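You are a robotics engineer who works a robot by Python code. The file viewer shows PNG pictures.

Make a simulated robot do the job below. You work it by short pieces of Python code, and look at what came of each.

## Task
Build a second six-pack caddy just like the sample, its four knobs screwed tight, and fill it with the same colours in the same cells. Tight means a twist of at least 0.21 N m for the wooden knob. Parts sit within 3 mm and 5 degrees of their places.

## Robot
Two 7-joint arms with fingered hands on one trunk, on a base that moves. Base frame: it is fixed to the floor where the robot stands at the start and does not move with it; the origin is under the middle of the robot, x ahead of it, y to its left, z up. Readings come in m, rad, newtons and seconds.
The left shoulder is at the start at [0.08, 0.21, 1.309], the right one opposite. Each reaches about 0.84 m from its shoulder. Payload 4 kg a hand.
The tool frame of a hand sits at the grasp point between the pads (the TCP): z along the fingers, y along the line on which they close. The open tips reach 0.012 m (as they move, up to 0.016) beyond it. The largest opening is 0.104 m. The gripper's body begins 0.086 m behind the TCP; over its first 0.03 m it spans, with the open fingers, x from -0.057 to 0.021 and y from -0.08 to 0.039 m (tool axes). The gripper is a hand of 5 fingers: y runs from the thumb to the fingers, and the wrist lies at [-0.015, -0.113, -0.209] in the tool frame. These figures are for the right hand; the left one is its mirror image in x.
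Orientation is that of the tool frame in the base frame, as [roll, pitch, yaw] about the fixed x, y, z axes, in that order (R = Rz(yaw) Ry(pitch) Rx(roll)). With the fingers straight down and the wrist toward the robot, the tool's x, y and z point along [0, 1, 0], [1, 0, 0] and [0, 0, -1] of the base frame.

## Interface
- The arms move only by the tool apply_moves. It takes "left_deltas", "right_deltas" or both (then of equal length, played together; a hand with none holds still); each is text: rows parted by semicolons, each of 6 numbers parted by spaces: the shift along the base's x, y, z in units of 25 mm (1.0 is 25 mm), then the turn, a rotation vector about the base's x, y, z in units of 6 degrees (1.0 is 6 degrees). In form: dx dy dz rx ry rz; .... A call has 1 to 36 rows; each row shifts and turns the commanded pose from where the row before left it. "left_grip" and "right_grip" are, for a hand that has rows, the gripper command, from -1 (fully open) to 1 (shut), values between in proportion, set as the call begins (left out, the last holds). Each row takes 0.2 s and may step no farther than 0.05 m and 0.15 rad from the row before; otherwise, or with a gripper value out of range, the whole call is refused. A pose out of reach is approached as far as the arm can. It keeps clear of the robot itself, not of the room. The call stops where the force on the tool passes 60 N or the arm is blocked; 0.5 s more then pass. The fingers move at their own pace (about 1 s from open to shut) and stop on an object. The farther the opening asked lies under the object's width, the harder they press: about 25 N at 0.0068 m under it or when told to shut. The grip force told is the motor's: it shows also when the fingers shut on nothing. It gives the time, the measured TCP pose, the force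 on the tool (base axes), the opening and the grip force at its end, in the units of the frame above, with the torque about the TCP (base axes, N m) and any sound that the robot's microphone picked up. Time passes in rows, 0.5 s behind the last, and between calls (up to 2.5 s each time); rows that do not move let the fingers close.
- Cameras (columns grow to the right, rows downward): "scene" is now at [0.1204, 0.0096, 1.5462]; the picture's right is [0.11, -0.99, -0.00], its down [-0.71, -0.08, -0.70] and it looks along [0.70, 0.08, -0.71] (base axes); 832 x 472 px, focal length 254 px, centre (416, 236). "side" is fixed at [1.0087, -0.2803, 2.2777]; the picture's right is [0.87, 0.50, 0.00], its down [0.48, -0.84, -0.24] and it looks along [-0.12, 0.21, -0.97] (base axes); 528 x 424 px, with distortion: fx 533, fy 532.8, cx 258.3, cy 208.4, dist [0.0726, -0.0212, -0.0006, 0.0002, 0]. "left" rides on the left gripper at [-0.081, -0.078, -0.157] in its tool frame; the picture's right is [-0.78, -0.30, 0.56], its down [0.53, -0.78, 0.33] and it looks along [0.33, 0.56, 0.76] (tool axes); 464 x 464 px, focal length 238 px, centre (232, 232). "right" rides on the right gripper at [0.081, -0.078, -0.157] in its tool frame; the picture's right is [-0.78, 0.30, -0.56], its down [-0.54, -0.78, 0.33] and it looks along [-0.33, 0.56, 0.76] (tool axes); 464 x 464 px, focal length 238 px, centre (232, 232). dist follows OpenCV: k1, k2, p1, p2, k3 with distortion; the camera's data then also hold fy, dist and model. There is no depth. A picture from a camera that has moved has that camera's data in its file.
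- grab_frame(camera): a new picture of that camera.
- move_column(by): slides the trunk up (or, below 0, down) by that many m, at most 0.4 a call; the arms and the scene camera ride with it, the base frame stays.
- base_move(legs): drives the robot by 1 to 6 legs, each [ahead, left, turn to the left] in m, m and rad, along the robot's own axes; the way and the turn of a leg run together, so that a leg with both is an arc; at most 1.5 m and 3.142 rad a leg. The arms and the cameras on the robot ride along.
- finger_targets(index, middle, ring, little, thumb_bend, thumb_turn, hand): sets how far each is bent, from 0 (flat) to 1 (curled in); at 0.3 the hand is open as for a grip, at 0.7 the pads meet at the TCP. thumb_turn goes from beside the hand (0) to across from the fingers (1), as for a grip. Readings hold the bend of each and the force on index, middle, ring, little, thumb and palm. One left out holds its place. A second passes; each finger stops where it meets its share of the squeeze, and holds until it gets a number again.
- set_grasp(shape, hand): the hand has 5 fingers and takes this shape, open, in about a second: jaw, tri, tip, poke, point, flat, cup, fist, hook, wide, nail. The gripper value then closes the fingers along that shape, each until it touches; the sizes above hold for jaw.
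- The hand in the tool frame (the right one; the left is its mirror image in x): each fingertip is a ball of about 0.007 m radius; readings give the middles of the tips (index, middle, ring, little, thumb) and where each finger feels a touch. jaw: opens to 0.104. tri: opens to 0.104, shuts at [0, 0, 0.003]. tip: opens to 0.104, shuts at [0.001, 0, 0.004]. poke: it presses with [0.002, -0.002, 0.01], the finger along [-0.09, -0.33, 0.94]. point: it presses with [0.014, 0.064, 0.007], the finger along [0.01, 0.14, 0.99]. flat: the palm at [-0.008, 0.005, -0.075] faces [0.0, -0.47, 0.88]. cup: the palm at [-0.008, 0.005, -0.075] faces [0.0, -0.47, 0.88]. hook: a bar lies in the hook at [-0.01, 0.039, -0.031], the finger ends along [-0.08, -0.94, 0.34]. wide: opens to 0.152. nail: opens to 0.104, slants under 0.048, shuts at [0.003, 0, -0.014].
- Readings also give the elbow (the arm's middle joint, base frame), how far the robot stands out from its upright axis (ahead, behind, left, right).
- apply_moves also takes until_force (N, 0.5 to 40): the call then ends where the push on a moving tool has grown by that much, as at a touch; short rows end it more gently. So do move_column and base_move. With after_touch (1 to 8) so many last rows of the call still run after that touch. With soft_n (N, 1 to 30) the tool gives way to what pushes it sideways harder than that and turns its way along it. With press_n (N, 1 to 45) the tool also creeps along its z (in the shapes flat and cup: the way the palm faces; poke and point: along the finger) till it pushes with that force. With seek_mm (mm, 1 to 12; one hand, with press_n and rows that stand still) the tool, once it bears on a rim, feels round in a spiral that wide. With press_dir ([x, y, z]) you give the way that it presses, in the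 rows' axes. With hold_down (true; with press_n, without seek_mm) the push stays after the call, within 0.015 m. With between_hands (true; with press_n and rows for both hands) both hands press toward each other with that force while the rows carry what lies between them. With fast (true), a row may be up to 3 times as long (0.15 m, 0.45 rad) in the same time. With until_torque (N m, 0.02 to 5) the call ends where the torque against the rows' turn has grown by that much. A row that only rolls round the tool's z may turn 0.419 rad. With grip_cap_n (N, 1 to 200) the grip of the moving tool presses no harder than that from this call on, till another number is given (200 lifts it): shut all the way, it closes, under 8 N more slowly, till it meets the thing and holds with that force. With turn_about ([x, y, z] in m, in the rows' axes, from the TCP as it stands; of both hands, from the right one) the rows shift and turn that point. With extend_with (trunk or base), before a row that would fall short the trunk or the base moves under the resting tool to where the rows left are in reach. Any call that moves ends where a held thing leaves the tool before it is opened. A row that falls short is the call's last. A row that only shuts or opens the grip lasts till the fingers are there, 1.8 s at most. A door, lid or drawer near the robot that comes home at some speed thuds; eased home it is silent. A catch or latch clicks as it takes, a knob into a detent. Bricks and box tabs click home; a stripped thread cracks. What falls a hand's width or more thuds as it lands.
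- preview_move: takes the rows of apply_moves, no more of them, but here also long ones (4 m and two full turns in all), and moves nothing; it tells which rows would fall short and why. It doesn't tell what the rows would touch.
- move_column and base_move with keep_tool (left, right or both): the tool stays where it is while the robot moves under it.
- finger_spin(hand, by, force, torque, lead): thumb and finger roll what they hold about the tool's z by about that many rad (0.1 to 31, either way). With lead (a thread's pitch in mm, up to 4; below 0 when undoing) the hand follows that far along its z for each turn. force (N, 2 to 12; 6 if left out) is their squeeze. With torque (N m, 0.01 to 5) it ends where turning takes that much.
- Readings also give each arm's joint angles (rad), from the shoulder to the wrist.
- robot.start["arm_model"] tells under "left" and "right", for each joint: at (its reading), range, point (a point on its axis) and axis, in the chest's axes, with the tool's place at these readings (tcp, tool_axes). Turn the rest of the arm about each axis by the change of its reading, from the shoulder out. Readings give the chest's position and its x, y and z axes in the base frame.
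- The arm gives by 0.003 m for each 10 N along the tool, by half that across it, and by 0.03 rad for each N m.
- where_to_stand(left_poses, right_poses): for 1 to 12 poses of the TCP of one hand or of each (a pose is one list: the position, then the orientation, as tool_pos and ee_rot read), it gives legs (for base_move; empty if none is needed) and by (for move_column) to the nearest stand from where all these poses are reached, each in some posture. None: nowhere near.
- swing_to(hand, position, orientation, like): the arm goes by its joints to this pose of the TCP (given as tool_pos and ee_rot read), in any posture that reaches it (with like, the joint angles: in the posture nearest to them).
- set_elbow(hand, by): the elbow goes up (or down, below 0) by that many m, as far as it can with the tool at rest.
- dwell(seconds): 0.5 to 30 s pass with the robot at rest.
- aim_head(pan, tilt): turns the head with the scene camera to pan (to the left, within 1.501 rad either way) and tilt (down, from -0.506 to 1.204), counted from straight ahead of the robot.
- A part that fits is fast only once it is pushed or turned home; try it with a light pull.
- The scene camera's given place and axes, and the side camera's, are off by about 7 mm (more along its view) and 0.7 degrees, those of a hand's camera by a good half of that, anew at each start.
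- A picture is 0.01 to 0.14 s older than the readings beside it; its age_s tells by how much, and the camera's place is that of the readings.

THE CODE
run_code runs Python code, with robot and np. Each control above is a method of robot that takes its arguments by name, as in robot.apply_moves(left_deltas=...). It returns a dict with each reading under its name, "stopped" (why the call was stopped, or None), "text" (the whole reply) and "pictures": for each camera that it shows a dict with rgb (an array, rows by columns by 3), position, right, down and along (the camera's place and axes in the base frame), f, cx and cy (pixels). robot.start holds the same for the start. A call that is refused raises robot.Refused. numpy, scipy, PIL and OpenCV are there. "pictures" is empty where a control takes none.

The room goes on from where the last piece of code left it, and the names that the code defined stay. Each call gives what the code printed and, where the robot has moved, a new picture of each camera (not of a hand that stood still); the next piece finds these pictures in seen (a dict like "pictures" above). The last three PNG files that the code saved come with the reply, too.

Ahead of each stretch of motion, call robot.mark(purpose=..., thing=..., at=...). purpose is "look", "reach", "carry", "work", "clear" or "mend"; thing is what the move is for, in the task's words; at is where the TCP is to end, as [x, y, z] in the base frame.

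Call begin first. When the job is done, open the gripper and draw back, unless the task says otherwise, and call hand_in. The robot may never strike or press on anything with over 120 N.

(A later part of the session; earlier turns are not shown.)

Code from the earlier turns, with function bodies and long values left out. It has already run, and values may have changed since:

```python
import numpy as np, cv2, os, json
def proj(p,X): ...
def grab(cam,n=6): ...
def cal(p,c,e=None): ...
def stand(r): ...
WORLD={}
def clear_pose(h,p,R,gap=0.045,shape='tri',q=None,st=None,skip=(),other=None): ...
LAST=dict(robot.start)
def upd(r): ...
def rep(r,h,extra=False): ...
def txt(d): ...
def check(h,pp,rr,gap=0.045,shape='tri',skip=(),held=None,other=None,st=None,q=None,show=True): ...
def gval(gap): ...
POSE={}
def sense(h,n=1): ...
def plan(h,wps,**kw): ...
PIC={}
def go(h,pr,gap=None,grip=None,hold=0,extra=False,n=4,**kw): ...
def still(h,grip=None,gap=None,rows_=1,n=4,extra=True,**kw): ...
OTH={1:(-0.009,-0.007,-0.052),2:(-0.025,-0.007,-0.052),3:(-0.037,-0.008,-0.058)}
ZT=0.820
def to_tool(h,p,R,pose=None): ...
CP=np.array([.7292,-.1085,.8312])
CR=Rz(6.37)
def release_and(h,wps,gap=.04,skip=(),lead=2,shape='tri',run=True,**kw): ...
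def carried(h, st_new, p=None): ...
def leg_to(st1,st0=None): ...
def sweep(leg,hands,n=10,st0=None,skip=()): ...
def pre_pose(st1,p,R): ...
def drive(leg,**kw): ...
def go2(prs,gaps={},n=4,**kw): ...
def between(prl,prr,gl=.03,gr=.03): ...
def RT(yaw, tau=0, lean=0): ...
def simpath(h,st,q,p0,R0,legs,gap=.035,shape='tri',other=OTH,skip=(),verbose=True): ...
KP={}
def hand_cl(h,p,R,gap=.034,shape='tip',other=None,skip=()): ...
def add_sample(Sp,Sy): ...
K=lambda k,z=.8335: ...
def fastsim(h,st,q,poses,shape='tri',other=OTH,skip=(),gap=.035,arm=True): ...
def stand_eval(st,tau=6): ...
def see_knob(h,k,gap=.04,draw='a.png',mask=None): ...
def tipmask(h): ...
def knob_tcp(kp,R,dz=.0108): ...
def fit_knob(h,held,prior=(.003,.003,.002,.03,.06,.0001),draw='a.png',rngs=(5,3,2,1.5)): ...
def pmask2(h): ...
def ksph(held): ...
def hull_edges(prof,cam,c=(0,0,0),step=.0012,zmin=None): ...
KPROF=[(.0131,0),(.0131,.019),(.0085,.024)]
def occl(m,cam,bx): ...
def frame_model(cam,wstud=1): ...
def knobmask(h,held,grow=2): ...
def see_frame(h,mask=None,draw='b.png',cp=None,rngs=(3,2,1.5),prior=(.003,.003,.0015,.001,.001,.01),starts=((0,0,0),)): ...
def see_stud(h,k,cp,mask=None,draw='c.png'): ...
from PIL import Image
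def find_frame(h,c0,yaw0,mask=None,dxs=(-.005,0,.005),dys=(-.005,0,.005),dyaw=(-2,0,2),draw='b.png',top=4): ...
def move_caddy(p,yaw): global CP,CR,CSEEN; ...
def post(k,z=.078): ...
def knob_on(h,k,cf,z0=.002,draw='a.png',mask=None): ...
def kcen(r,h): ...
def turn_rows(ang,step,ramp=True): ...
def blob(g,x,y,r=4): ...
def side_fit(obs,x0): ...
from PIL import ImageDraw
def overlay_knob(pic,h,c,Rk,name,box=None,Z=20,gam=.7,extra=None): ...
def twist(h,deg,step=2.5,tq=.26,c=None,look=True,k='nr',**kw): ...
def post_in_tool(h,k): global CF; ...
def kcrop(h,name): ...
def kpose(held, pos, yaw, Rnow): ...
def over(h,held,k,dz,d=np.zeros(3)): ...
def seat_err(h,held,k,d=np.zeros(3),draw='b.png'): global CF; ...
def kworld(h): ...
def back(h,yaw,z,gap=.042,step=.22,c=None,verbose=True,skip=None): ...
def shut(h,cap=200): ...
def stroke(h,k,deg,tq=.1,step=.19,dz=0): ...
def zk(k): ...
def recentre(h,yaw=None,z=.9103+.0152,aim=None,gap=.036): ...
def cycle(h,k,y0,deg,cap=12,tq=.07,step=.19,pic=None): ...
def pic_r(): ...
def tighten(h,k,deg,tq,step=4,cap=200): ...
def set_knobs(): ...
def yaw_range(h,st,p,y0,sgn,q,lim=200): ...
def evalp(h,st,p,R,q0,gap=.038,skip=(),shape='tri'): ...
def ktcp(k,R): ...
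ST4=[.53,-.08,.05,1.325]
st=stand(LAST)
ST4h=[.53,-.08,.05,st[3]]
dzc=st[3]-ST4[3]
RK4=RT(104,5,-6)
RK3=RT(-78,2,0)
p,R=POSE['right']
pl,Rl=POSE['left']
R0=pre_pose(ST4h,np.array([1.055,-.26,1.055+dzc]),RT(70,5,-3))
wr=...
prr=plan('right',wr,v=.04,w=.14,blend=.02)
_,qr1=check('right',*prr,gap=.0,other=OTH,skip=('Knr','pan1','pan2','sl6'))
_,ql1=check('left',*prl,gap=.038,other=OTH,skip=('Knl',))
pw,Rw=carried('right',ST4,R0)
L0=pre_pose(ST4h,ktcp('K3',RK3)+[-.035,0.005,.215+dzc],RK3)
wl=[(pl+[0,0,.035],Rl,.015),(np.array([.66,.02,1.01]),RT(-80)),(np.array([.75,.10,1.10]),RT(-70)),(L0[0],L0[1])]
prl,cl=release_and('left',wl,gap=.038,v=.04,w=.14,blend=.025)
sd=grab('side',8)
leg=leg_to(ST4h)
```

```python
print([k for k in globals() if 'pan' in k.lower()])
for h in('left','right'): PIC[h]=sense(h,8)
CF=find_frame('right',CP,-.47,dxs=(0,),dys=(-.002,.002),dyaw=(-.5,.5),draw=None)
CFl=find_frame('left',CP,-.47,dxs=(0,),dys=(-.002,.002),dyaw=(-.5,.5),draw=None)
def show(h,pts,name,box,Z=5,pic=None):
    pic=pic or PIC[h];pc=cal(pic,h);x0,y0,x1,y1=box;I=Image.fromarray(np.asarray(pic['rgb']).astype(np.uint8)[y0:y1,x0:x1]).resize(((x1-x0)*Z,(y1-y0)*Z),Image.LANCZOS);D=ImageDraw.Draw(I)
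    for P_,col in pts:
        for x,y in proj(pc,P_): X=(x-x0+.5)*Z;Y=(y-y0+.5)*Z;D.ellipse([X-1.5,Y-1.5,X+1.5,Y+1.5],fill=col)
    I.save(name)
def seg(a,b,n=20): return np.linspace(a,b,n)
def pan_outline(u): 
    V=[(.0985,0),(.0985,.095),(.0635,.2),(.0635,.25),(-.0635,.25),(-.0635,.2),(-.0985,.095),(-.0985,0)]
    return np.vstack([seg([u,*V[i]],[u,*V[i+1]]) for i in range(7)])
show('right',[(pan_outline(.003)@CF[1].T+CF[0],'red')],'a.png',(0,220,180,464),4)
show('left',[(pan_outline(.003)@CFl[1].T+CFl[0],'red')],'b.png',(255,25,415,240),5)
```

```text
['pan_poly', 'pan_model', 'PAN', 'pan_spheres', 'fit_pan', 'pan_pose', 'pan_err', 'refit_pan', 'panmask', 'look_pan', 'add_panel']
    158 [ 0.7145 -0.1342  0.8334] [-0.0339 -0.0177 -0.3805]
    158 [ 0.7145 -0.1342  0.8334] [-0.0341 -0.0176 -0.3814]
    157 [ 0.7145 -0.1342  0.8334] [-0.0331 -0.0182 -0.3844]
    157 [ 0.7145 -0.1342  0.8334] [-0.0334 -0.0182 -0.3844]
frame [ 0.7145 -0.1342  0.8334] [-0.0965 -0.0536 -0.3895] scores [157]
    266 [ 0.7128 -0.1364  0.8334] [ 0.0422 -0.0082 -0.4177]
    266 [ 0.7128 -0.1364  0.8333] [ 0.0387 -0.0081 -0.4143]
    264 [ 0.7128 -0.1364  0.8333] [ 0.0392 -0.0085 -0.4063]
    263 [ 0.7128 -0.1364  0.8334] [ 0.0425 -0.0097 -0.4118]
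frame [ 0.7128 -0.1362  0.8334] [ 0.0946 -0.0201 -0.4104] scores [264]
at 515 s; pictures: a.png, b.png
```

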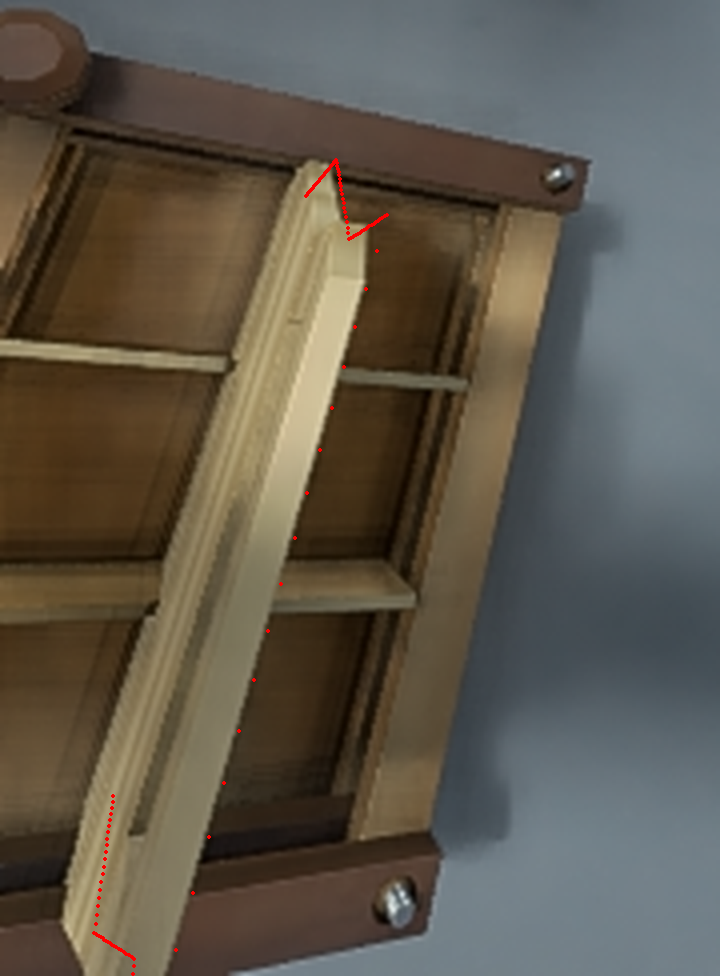

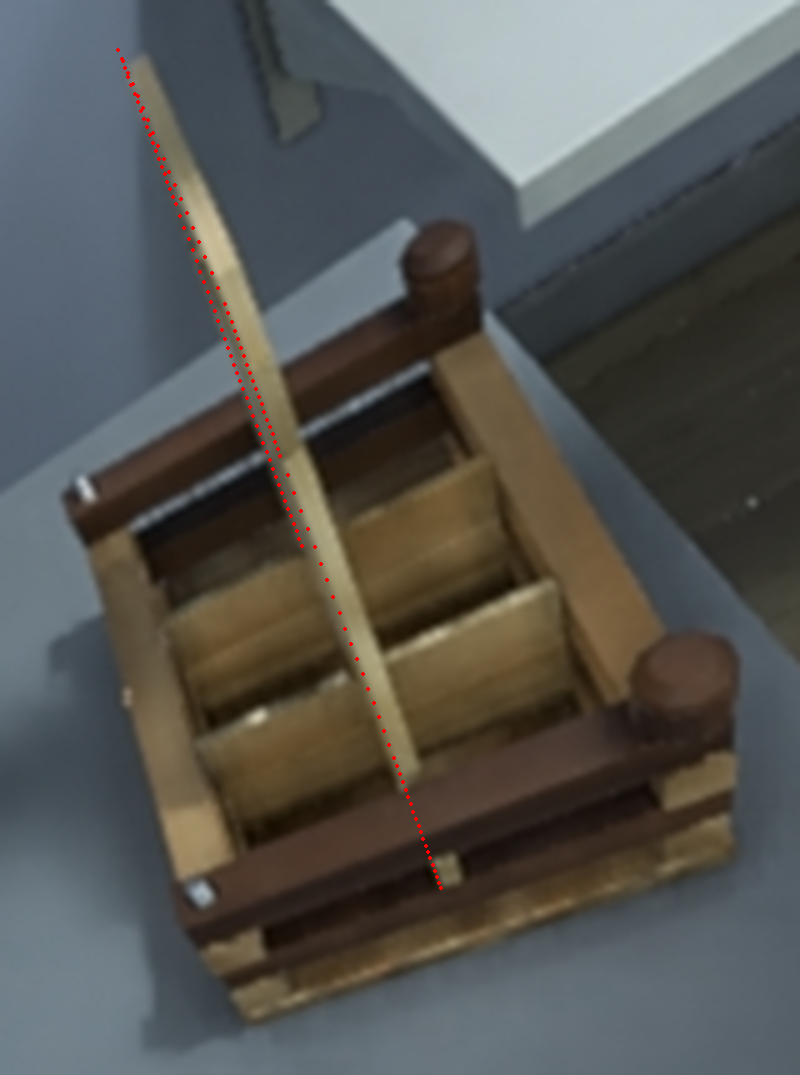

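```python
move_caddy((.7137,-.1351),-.42);CSEEN=(CP.copy(),CR.copy());set_knobs()
robot.mark(purpose='reach',thing='wooden knob',at=[1.1034,-.0559,.835])
r=drive(leg);print(r['text'][-700:])
for h in('left','right'): PIC[h]=sense(h,6);rep(r,h,True)
st=stand(LAST);st2=st[:3]+[1.325]
for h in('left','right'):
    pw,Rw=carried(h,st2);print(h,pw,clear_pose(h,pw,Rw,.038,'tri',np.array(LAST[h+'_joint angles']),st2,(),OTH)[:3])
```

```text
drive None [0.5308, -0.0818, 0.045] [ 0.535 -0.081  0.048  1.4  ] t 517.6
0
right_grip_force: 25.3
right_shape: tri
right_bend: [0.71, 0.72, 1.0, 1.0, 0.74, 1.0]
right_finger forces: [0.1, 0.0, 0.0, 0.1, 0.0, 0.0]
right_fingertips: [[0.0089, 0.0043, 0.0045], [-0.0094, 0.0016, 0.0019], [-0.025, -0.0046, -0.0646], [-0.0369, -0.0059, -0.0699], [0.0016, 0.0004, 0.0007]]
right_joint angles: [0.267, 0.672, -0.065, 1.534, 0.653, -1.916, -1.098]
right_elbow: [0.7851, -0.3255, 1.1547]
trunk travel left (down, up): [-0.775, 0.065]
robot x, y, heading: [0.5308, -0.0818, 0.045]
stands out: [0.611, 0.27, 0.29, 0.349]
chest position: [0.5348, -0.0814, 1.3996]
chest axes: [[0.9989, 0.0477, -0.0036], [-0.0477, 0.9989, 0.001], [0.0037, -0.0008, 1.0]]
head pan, tilt: [0.112, 0.791]
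t 517.6 stop None left [ 1.0712 -0.051   1.1268] yaw -78.67 z [-0.0364 -0.0016 -0.9993] F [0.5, -0.5, -0.1] T [0.0, 0.0, 0.0] gap 0.0382 gf 0.0
  q [-0.309, 0.859, 0.204, 1.178, 0.476, -1.81, -1.084] elbow [0.8038, 0.0749, 1.1885] chest [0.5348, -0.0814, 1.3996] ff [0.1, 0.1, 0.0, 0.0, 0.0, 0.1] tips [[-0.0079, 0.026, 0.0042], [0.0081, 0.0261, 0.0037], [0.025, -0.0075, -0.0548], [0.0363, -0.0086, -0.062], [-0.0006, -0.0264, 0.0037]]
t 517.6 stop None right [ 1.0547 -0.2602  1.1294] yaw 69.96 z [ 0.0595 -0.0762 -0.9953] F [-0.8, 0.6, 0.5] T [-0.01, 0.02, 0.01] gap 0.0 gf 25.3
  q [0.267, 0.672, -0.065, 1.534, 0.653, -1.916, -1.098] elbow [0.7851, -0.3255, 1.1547] chest [0.5348, -0.0814, 1.3996] ff [0.1, 0.0, 0.0, 0.1, 0.0, 0.0] tips [[0.0089, 0.0043, 0.0045], [-0.0094, 0.0016, 0.0019], [-0.025, -0.0046, -0.0646], [-0.0369, -0.0059, -0.0699], [0.0016, 0.0004, 0.0007]]
left [ 1.0712 -0.051   1.0522] [(0.046, 'W1', 'th'), (0.059, 'wall', 'palm'), (0.087, 'T1', 'f0')]
right [ 1.0547 -0.2602  1.0548] [(0.04, 'T2', 'f1'), (0.071, 'T1', 'f0'), (0.079, 'pan5', 'elbow')]
at 518 s; pictures: scene, right, left, side
```

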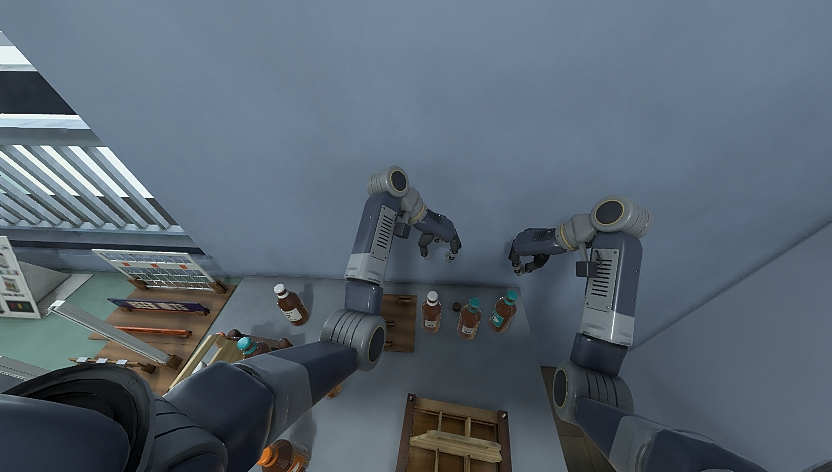

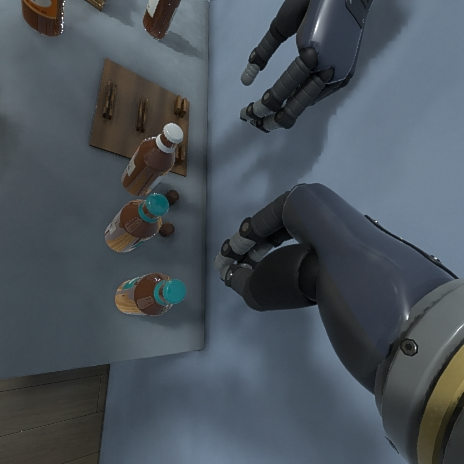

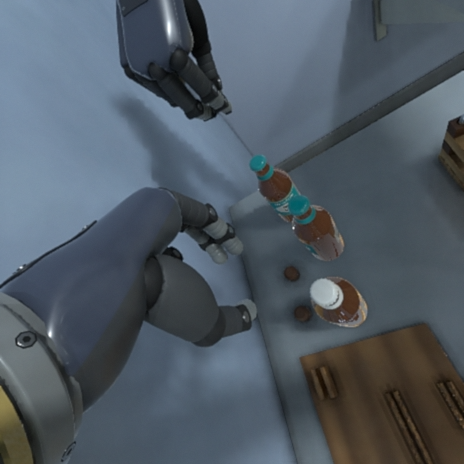

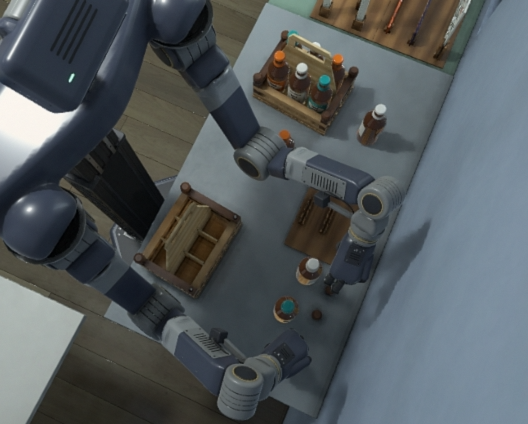

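```python
def rings(c,prof,n=24):
    a=np.linspace(0,6.283,n+1)[:-1];return np.vstack([np.stack([r_*np.cos(a),r_*np.sin(a),np.full(n,z)],1) for r_,z in prof])+np.array(c)
pts=[(rings(WORLD[k][1],WORLD[k][2][:4]),'red') for k in('W1','T1','T2')]+[(rings(KP[k],KPROF[1:]),'yellow') for k in('K3','K4')]
show('left',pts,'a.png',(235,140,385,340),6);show('right',pts,'b.png',(90,110,210,330),6)
```

```text
at 518 s; pictures: a.png, b.png
```

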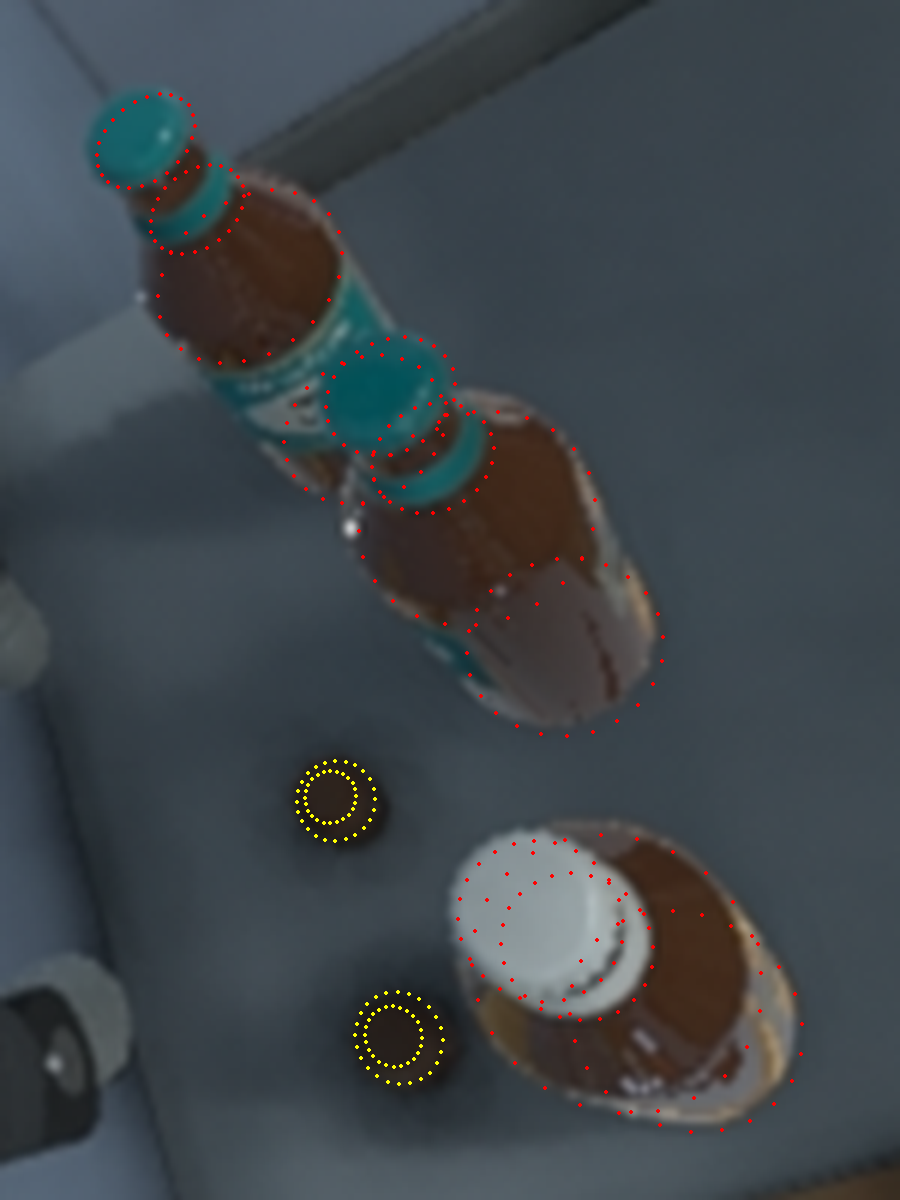

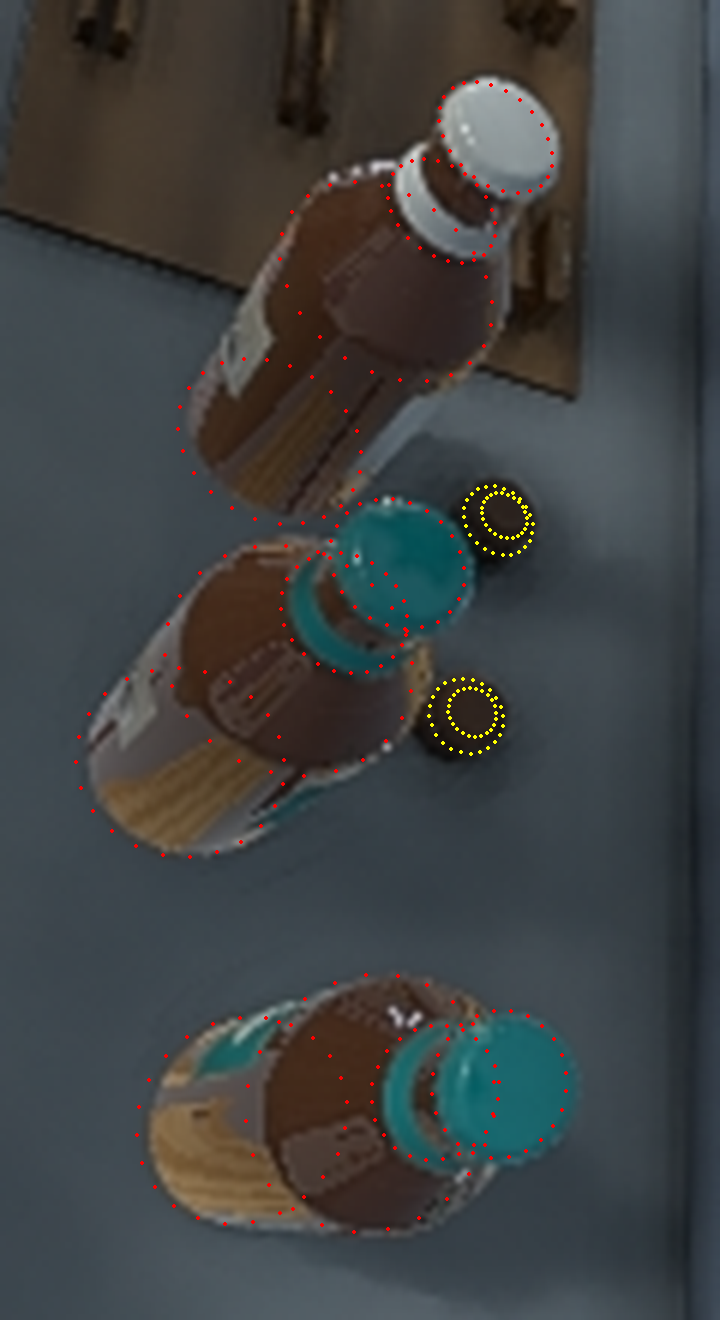

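```python
def column(by,**kw):
    r=upd(robot.move_column(by=float(by),**kw));POSE.clear();print('column',r['stopped'],np.round(stand(r),3),'t',r['t']);return r
r=column(1.325-stand(LAST)[3])
sense('left');tpk=ktcp('K3',RK3)
pr=plan('left',[(tpk+[-.002,0,.165],RK3),(tpk+[0,0,.04],RK3)],v=.025,blend=.02)
cl,_=check('left',*pr,gap=.038,other=OTH,skip=('K3',))
if cl>.015:
    r=go('left',pr,until_force=None) if False else go('left',pr,extra=True)
    kp3=see_knob('left','K3')
```

```text
column None [ 0.532 -0.081  0.048  1.326] t 519.1
rows 10 ikerr 0.000 marg 0.23 q_end [-0.26  0.84  0.22  0.58  0.49 -1.29 -1.4 ] [(0.025, 'W1', 'th', 10), (0.027, 'wall', 'palm', 8), (0.041, 'K4', 'f0', 10), (0.057, 'rack', 'th', 10)]
t 521.6 stop None left [ 1.1007 -0.0545  0.8738] yaw -78.31 z [-0.0361 -0.0081 -0.9993] F [0.4, -0.4, 0.1] T [-0.01, -0.01, 0.01] gap 0.0382 gf 0.1
  q [-0.258, 0.813, 0.201, 0.634, 0.503, -1.312, -1.395] elbow [0.7961, 0.0846, 1.1051] chest [0.5316, -0.0814, 1.3258] ff [0.0, 0.0, 0.1, 0.0, 0.0, 0.0] tips [[-0.0079, 0.026, 0.0042], [0.0081, 0.0261, 0.0037], [0.025, -0.0075, -0.0548], [0.0363, -0.0086, -0.062], [-0.0006, -0.0264, 0.0037]]
  cam-pose [ 1.1011 -0.0552  0.8739] yaw -78.30 err mm [-2.4  0.7 -1.7] rot [-0.0012 -0.0003 -0.0053]
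fit n 56 med 0.21 d [-0.0007  0.0007 -0.     -0.     -0.      0.    ] sd [0.0002 0.0002 0.0005 0.0001 0.0001 0.0001]
K3 [ 1.1027 -0.0552  0.8203] was [ 1.1034 -0.0559  0.8203]
at 522 s; pictures: scene, right, left, side, a.png
```

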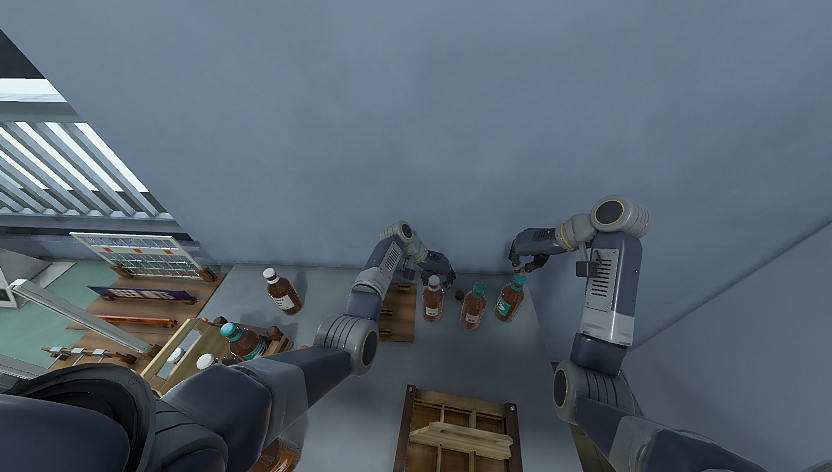

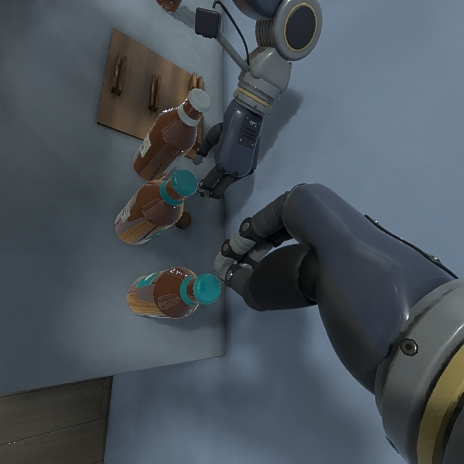

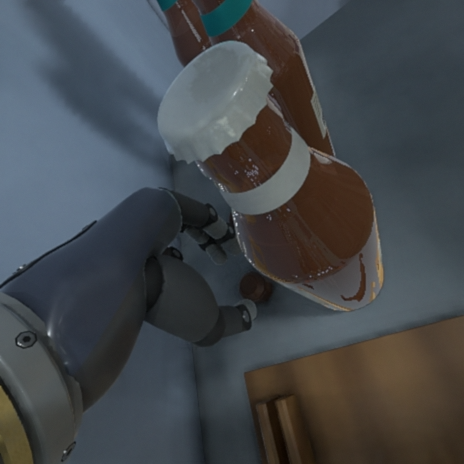

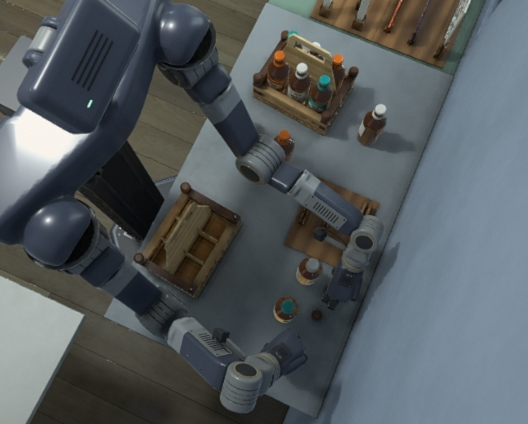

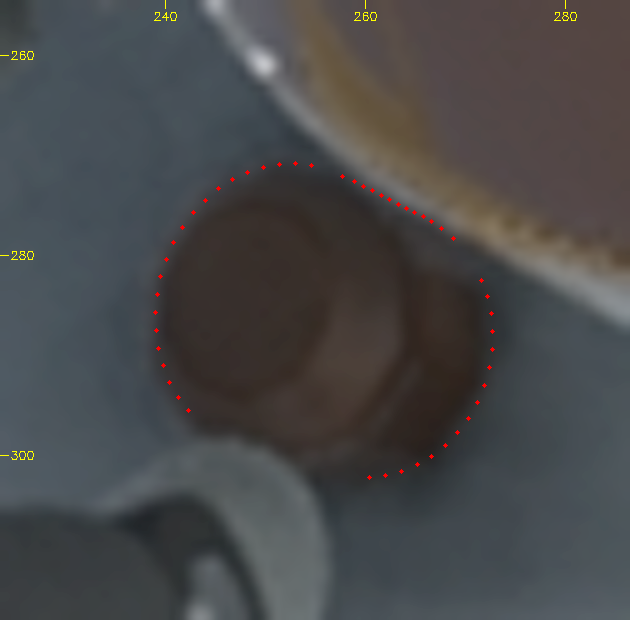

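```python
BP1=PIC['left'];BPr=sense('right',8)
KP['K3']=np.array([1.1030,-.0557,.8203])
tpk=np.array([KP['K3'][0],KP['K3'][1],ZT+.0112])-RK3@[-.0004,0,.0038]
pr=plan('left',[(tpk,RK3)],v=.008)
check('left',*pr,gap=.038,other=OTH,skip=('K3',))
r=go('left',pr,until_force=5,n=8);BP2=PIC['left']
print('in tool',POSE['left'][1].T@(KP['K3']+[0,0,.0112]-POSE['left'][0]))
pc=cal(PIC['left'],'left');show('left',[(rings(KP['K3'],KPROF),'yellow')],'a.png',(200,235,290,325),10)
```

```text
rows 7 ikerr 0.000 marg 0.34 q_end [-0.23  0.88  0.21  0.38  0.52 -1.15 -1.5 ] [(0.02, 'K4', 'f0', 7), (0.02, 'W1', 'th', 4), (0.027, 'wall', 'palm', 6), (0.043, 'rack', 'th', 7)]
t 523.7 stop None left [ 1.1046 -0.0562  0.8358] yaw -77.91 z [-0.0382 -0.0076 -0.9992] F [0.2, -0.1, 0.1] T [0.02, 0.02, -0.01] gap 0.0382 gf 0.1
  cam-pose [ 1.1059 -0.0579  0.8355] yaw -77.76 err mm [ 2.3 -2.3  0.5] rot [-0.0021  0.0035  0.0042]
in tool [-0.0022 -0.0028  0.0041]
at 524 s; pictures: scene, left, side, a.png
```

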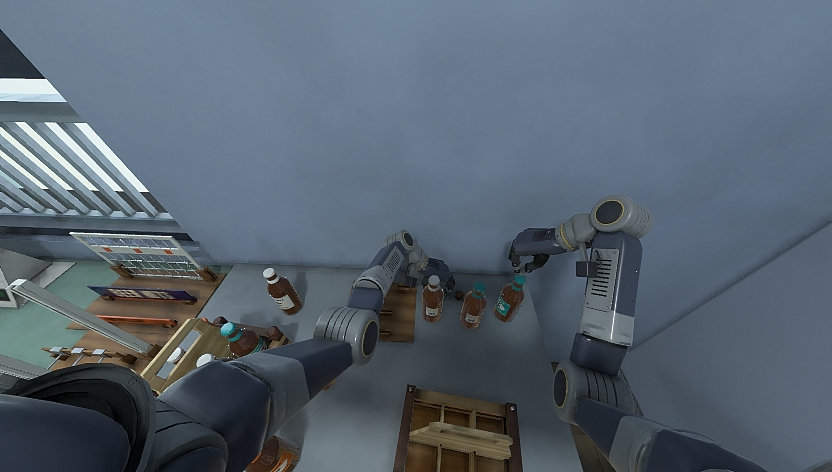

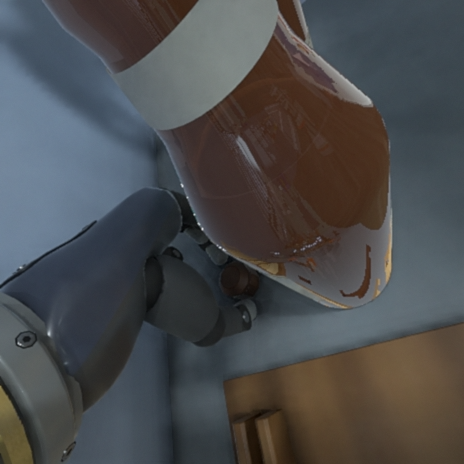

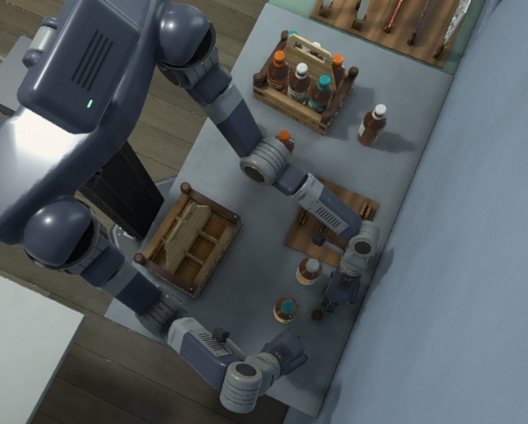

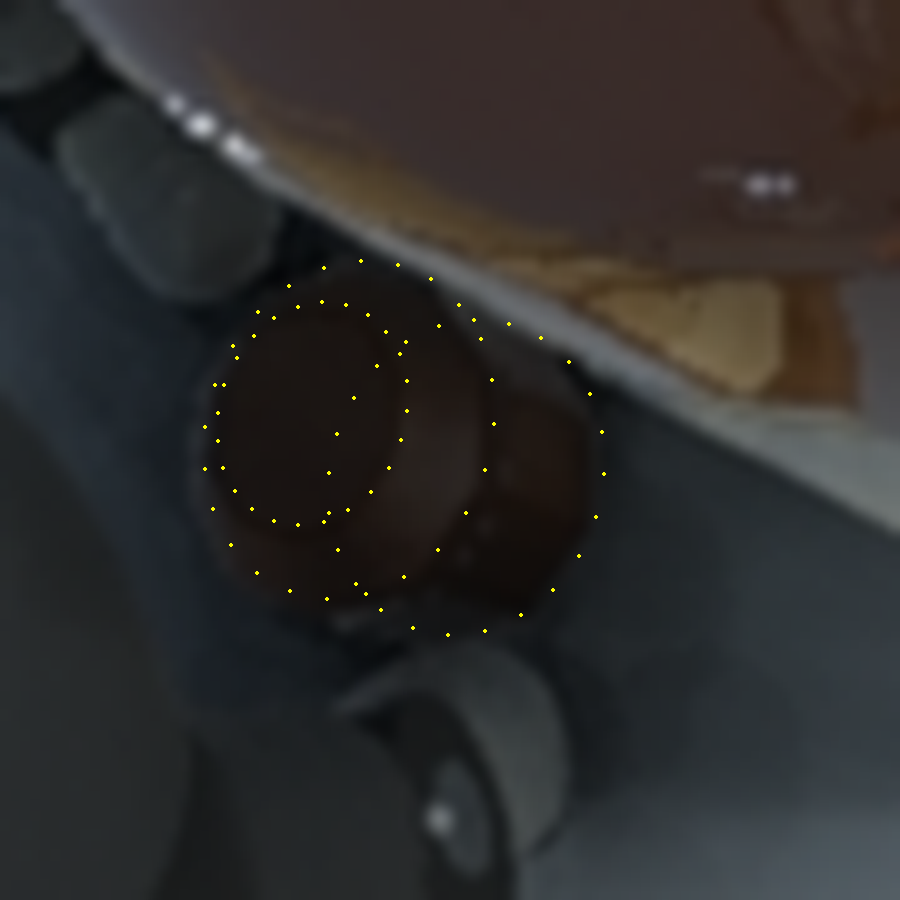

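```python
r=still('left',grip=1,grip_cap_n=10,n=6);c,rad=kcen(r,'left');print(c,rad,r['left_touch'])
p,R=POSE['left'];kc=p+R@[c[0],c[1],.004];HKL=to_tool('left',np.array([kc[0],kc[1],.8203]),np.eye(3));print(kc,HKL)
show('left',[(rings([kc[0],kc[1],.8203],KPROF),'yellow')],'a.png',(200,235,290,325),10)
```

```text
t 525.0 stop None left [ 1.1047 -0.0561  0.8359] yaw -77.85 z [-0.0373 -0.0074 -0.9993] F [1.0, 0.2, -0.7] T [0.0, -0.01, 0.01] gap 0.0214 gf 9.9
  q [-0.243, 0.866, 0.208, 0.412, 0.517, -1.168, -1.482] elbow [0.8092, 0.086, 1.1159] chest [0.5317, -0.0814, 1.3258] ff [2.9, 1.9, 0.0, 0.0, 4.7, 0.1] tips [[-0.0093, 0.0139, 0.0046], [0.0089, 0.018, 0.004], [0.0253, -0.0074, -0.0569], [0.0363, -0.0079, -0.0629], [0.0003, -0.0198, 0.0024]]
  cam-pose [ 1.1059 -0.0578  0.8356] yaw -77.75
[ 0.0035 -0.0007  0.    ] 0.019413348959914648 [[-0.0056, 0.0097, 0.0025], [0.0072, 0.0119, 0.0019], None, None, [0.0007, -0.0127, 0.002]]
[ 1.1091 -0.0565  0.8315] (array([ 0.004 , -0.0007,  0.0152]), array([[ 0.9765,  0.212 , -0.0379],
       [ 0.2122, -0.9772,  0.0011],
       [-0.0368, -0.0091, -0.9993]]))
at 525 s; pictures: scene, left, side, a.png
```

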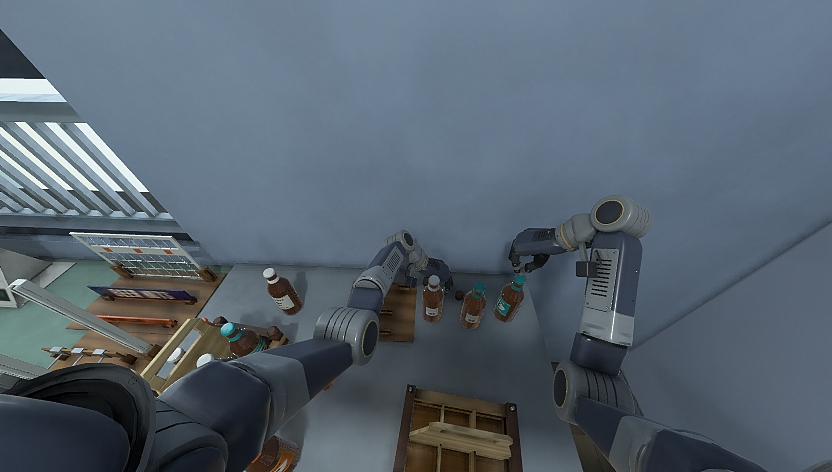

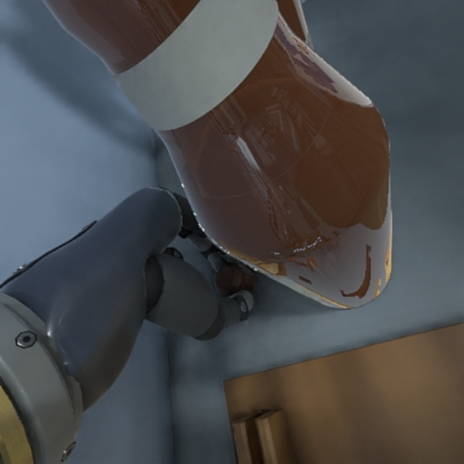

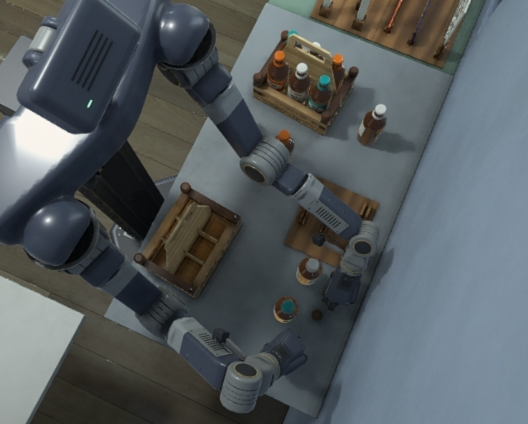

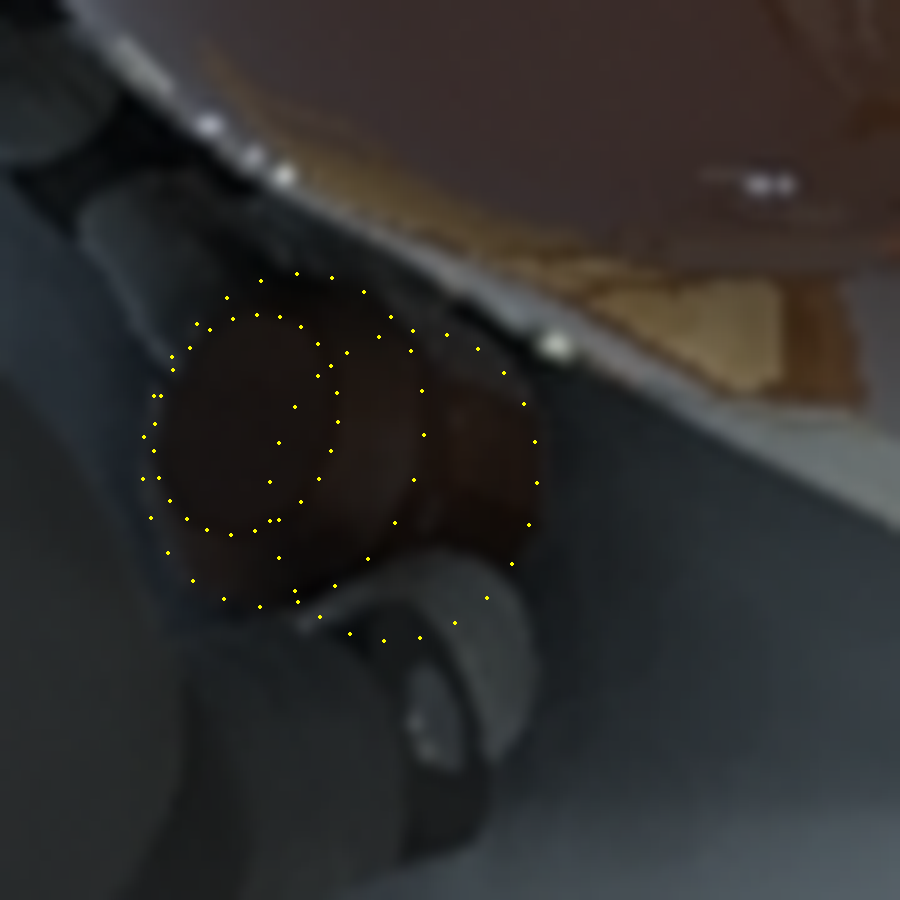

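```python
p,R=POSE['left'];mv=R@[.0036,-.0004,0];mv[2]=-.0005
d=np.vstack([np.zeros((1,6)),[[*(mv/.025),0,0,0]]])
robot.mark(purpose='mend',thing='wooden knob',at=[float(x) for x in p+mv])
r=upd(robot.apply_moves(left_deltas=txt(d),left_grip=gval(.032)));POSE.clear();PIC['left']=sense('left',6);print(POSE['left'][0],r['left_finger_gap'],r['left_fingertips'],POSE['left'][1].T@(kc-POSE['left'][0]))
show('left',[(rings([kc[0],kc[1],.8203],KPROF),'yellow')],'b.png',(200,235,290,325),10)
r=still('left',grip=1,grip_cap_n=10,n=6);c,rad=kcen(r,'left');print(c,rad,r['left_touch'])
p,R=POSE['left'];kc=p+R@[c[0],c[1],.004];HKL=to_tool('left',np.array([kc[0],kc[1],.8203]),np.eye(3));print(kc,HKL)
show('left',[(rings([kc[0],kc[1],.8203],KPROF),'yellow')],'a.png',(200,235,290,325),10)
```

```text
[ 1.1064 -0.0566  0.8364] 0.0319 [[-0.009, 0.0229, 0.0039], [0.009, 0.0232, 0.0039], [0.025, -0.0073, -0.0547], [0.0373, -0.0097, -0.0627], [0.0014, -0.0237, 0.0033]] [0.0028 0.0004 0.0048]
t 528.2 stop None left [ 1.106  -0.0554  0.8358] yaw -77.85 z [-0.0373 -0.0074 -0.9993] F [0.3, -0.3, -0.4] T [0.01, -0.03, 0.02] gap 0.019 gf 7.0
  q [-0.239, 0.876, 0.208, 0.393, 0.517, -1.162, -1.489] elbow [0.8148, 0.0885, 1.1202] chest [0.5318, -0.0814, 1.3258] ff [1.6, 3.8, 0.1, 0.0, 5.3, 0.0] tips [[-0.0079, 0.0132, 0.0035], [0.0078, 0.0163, 0.0039], [0.0253, -0.0074, -0.057], [0.0361, -0.0082, -0.063], [0.0002, -0.0189, 0.0034]]
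  cam-pose [ 1.1065 -0.0566  0.8363] yaw -77.86
[ 0.0031 -0.0011  0.    ] 0.018030143747250205 [[-0.0052, 0.0086, 0.0036], [0.0071, 0.0119, 0.0031], None, None, [0.0009, -0.0139, 0.0032]]
[ 1.1091 -0.0549  0.8322] (array([ 0.0035, -0.0011,  0.0159]), array([[ 0.9769,  0.2102, -0.0376],
       [ 0.2103, -0.9776, -0.0001],
       [-0.0367, -0.0078, -0.9993]]))
at 528 s; pictures: scene, side, b.png, a.png
```

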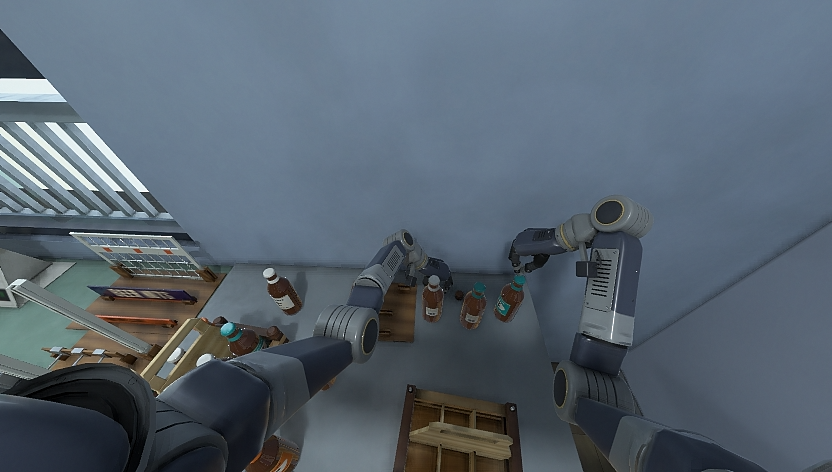

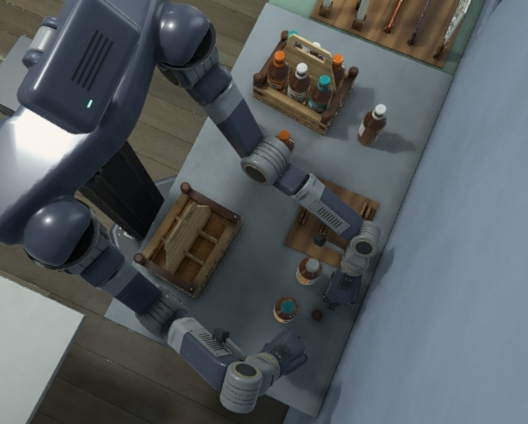

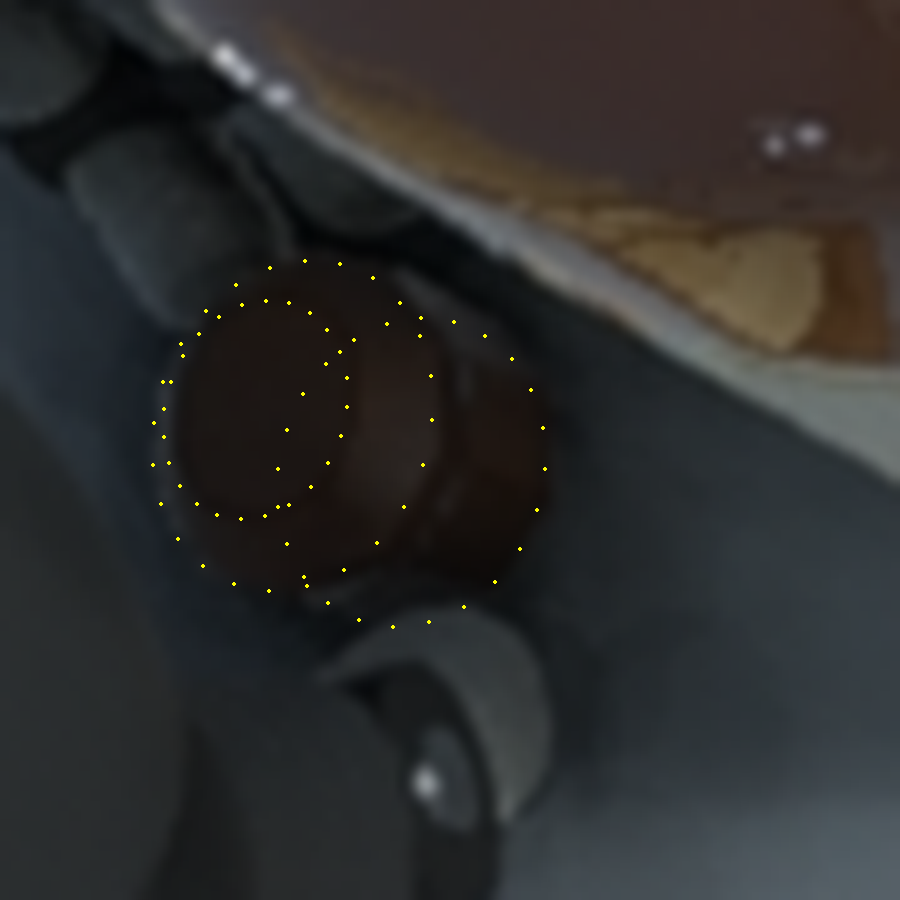

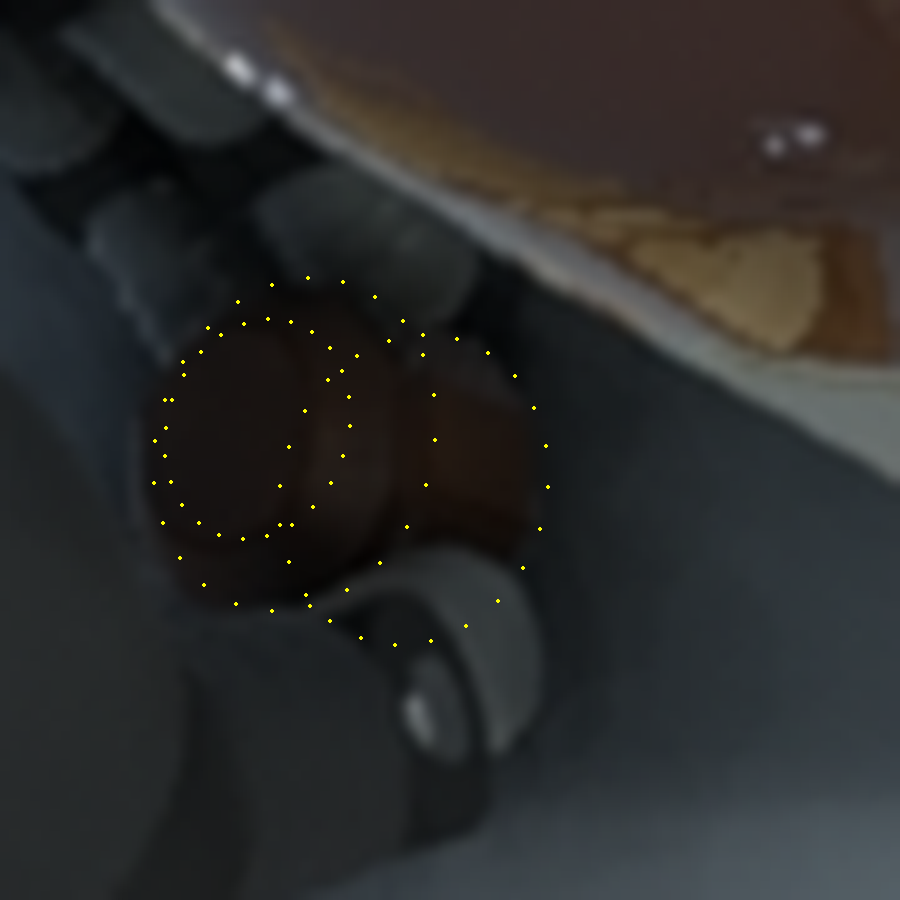

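```python
p,R=POSE['left'];mv=R@[.0042,-.0008,0];mv[2]=-.0012
d=np.vstack([np.zeros((1,6)),[[*(mv/.025),0,0,0]]])
r=upd(robot.apply_moves(left_deltas=txt(d),left_grip=gval(.034)));POSE.clear();PIC['left']=sense('left',8);print(POSE['left'][0],r['left_tool_pos'],r['left_finger_gap'])
KP['K3']=np.array([1.1095,-.0555,.8203]);kp3=see_knob('left','K3');print('in tool',POSE['left'][1].T@(kp3+[0,0,.0112]-POSE['left'][0]))
```

```text
[ 1.1118 -0.0536  0.8334] [1.1119, -0.0543, 0.8348] 0.0345
fit n 55 med 0.25 d [ 0.0007  0.0019 -0.0002 -0.     -0.      0.    ] sd [0.0003 0.0002 0.0004 0.0001 0.0001 0.0001]
K3 [ 1.1102 -0.0536  0.8201] was [ 1.1095 -0.0555  0.8203]
in tool [-0.0015 -0.0003  0.0022]
at 530 s; pictures: scene, left, side, a.png
```

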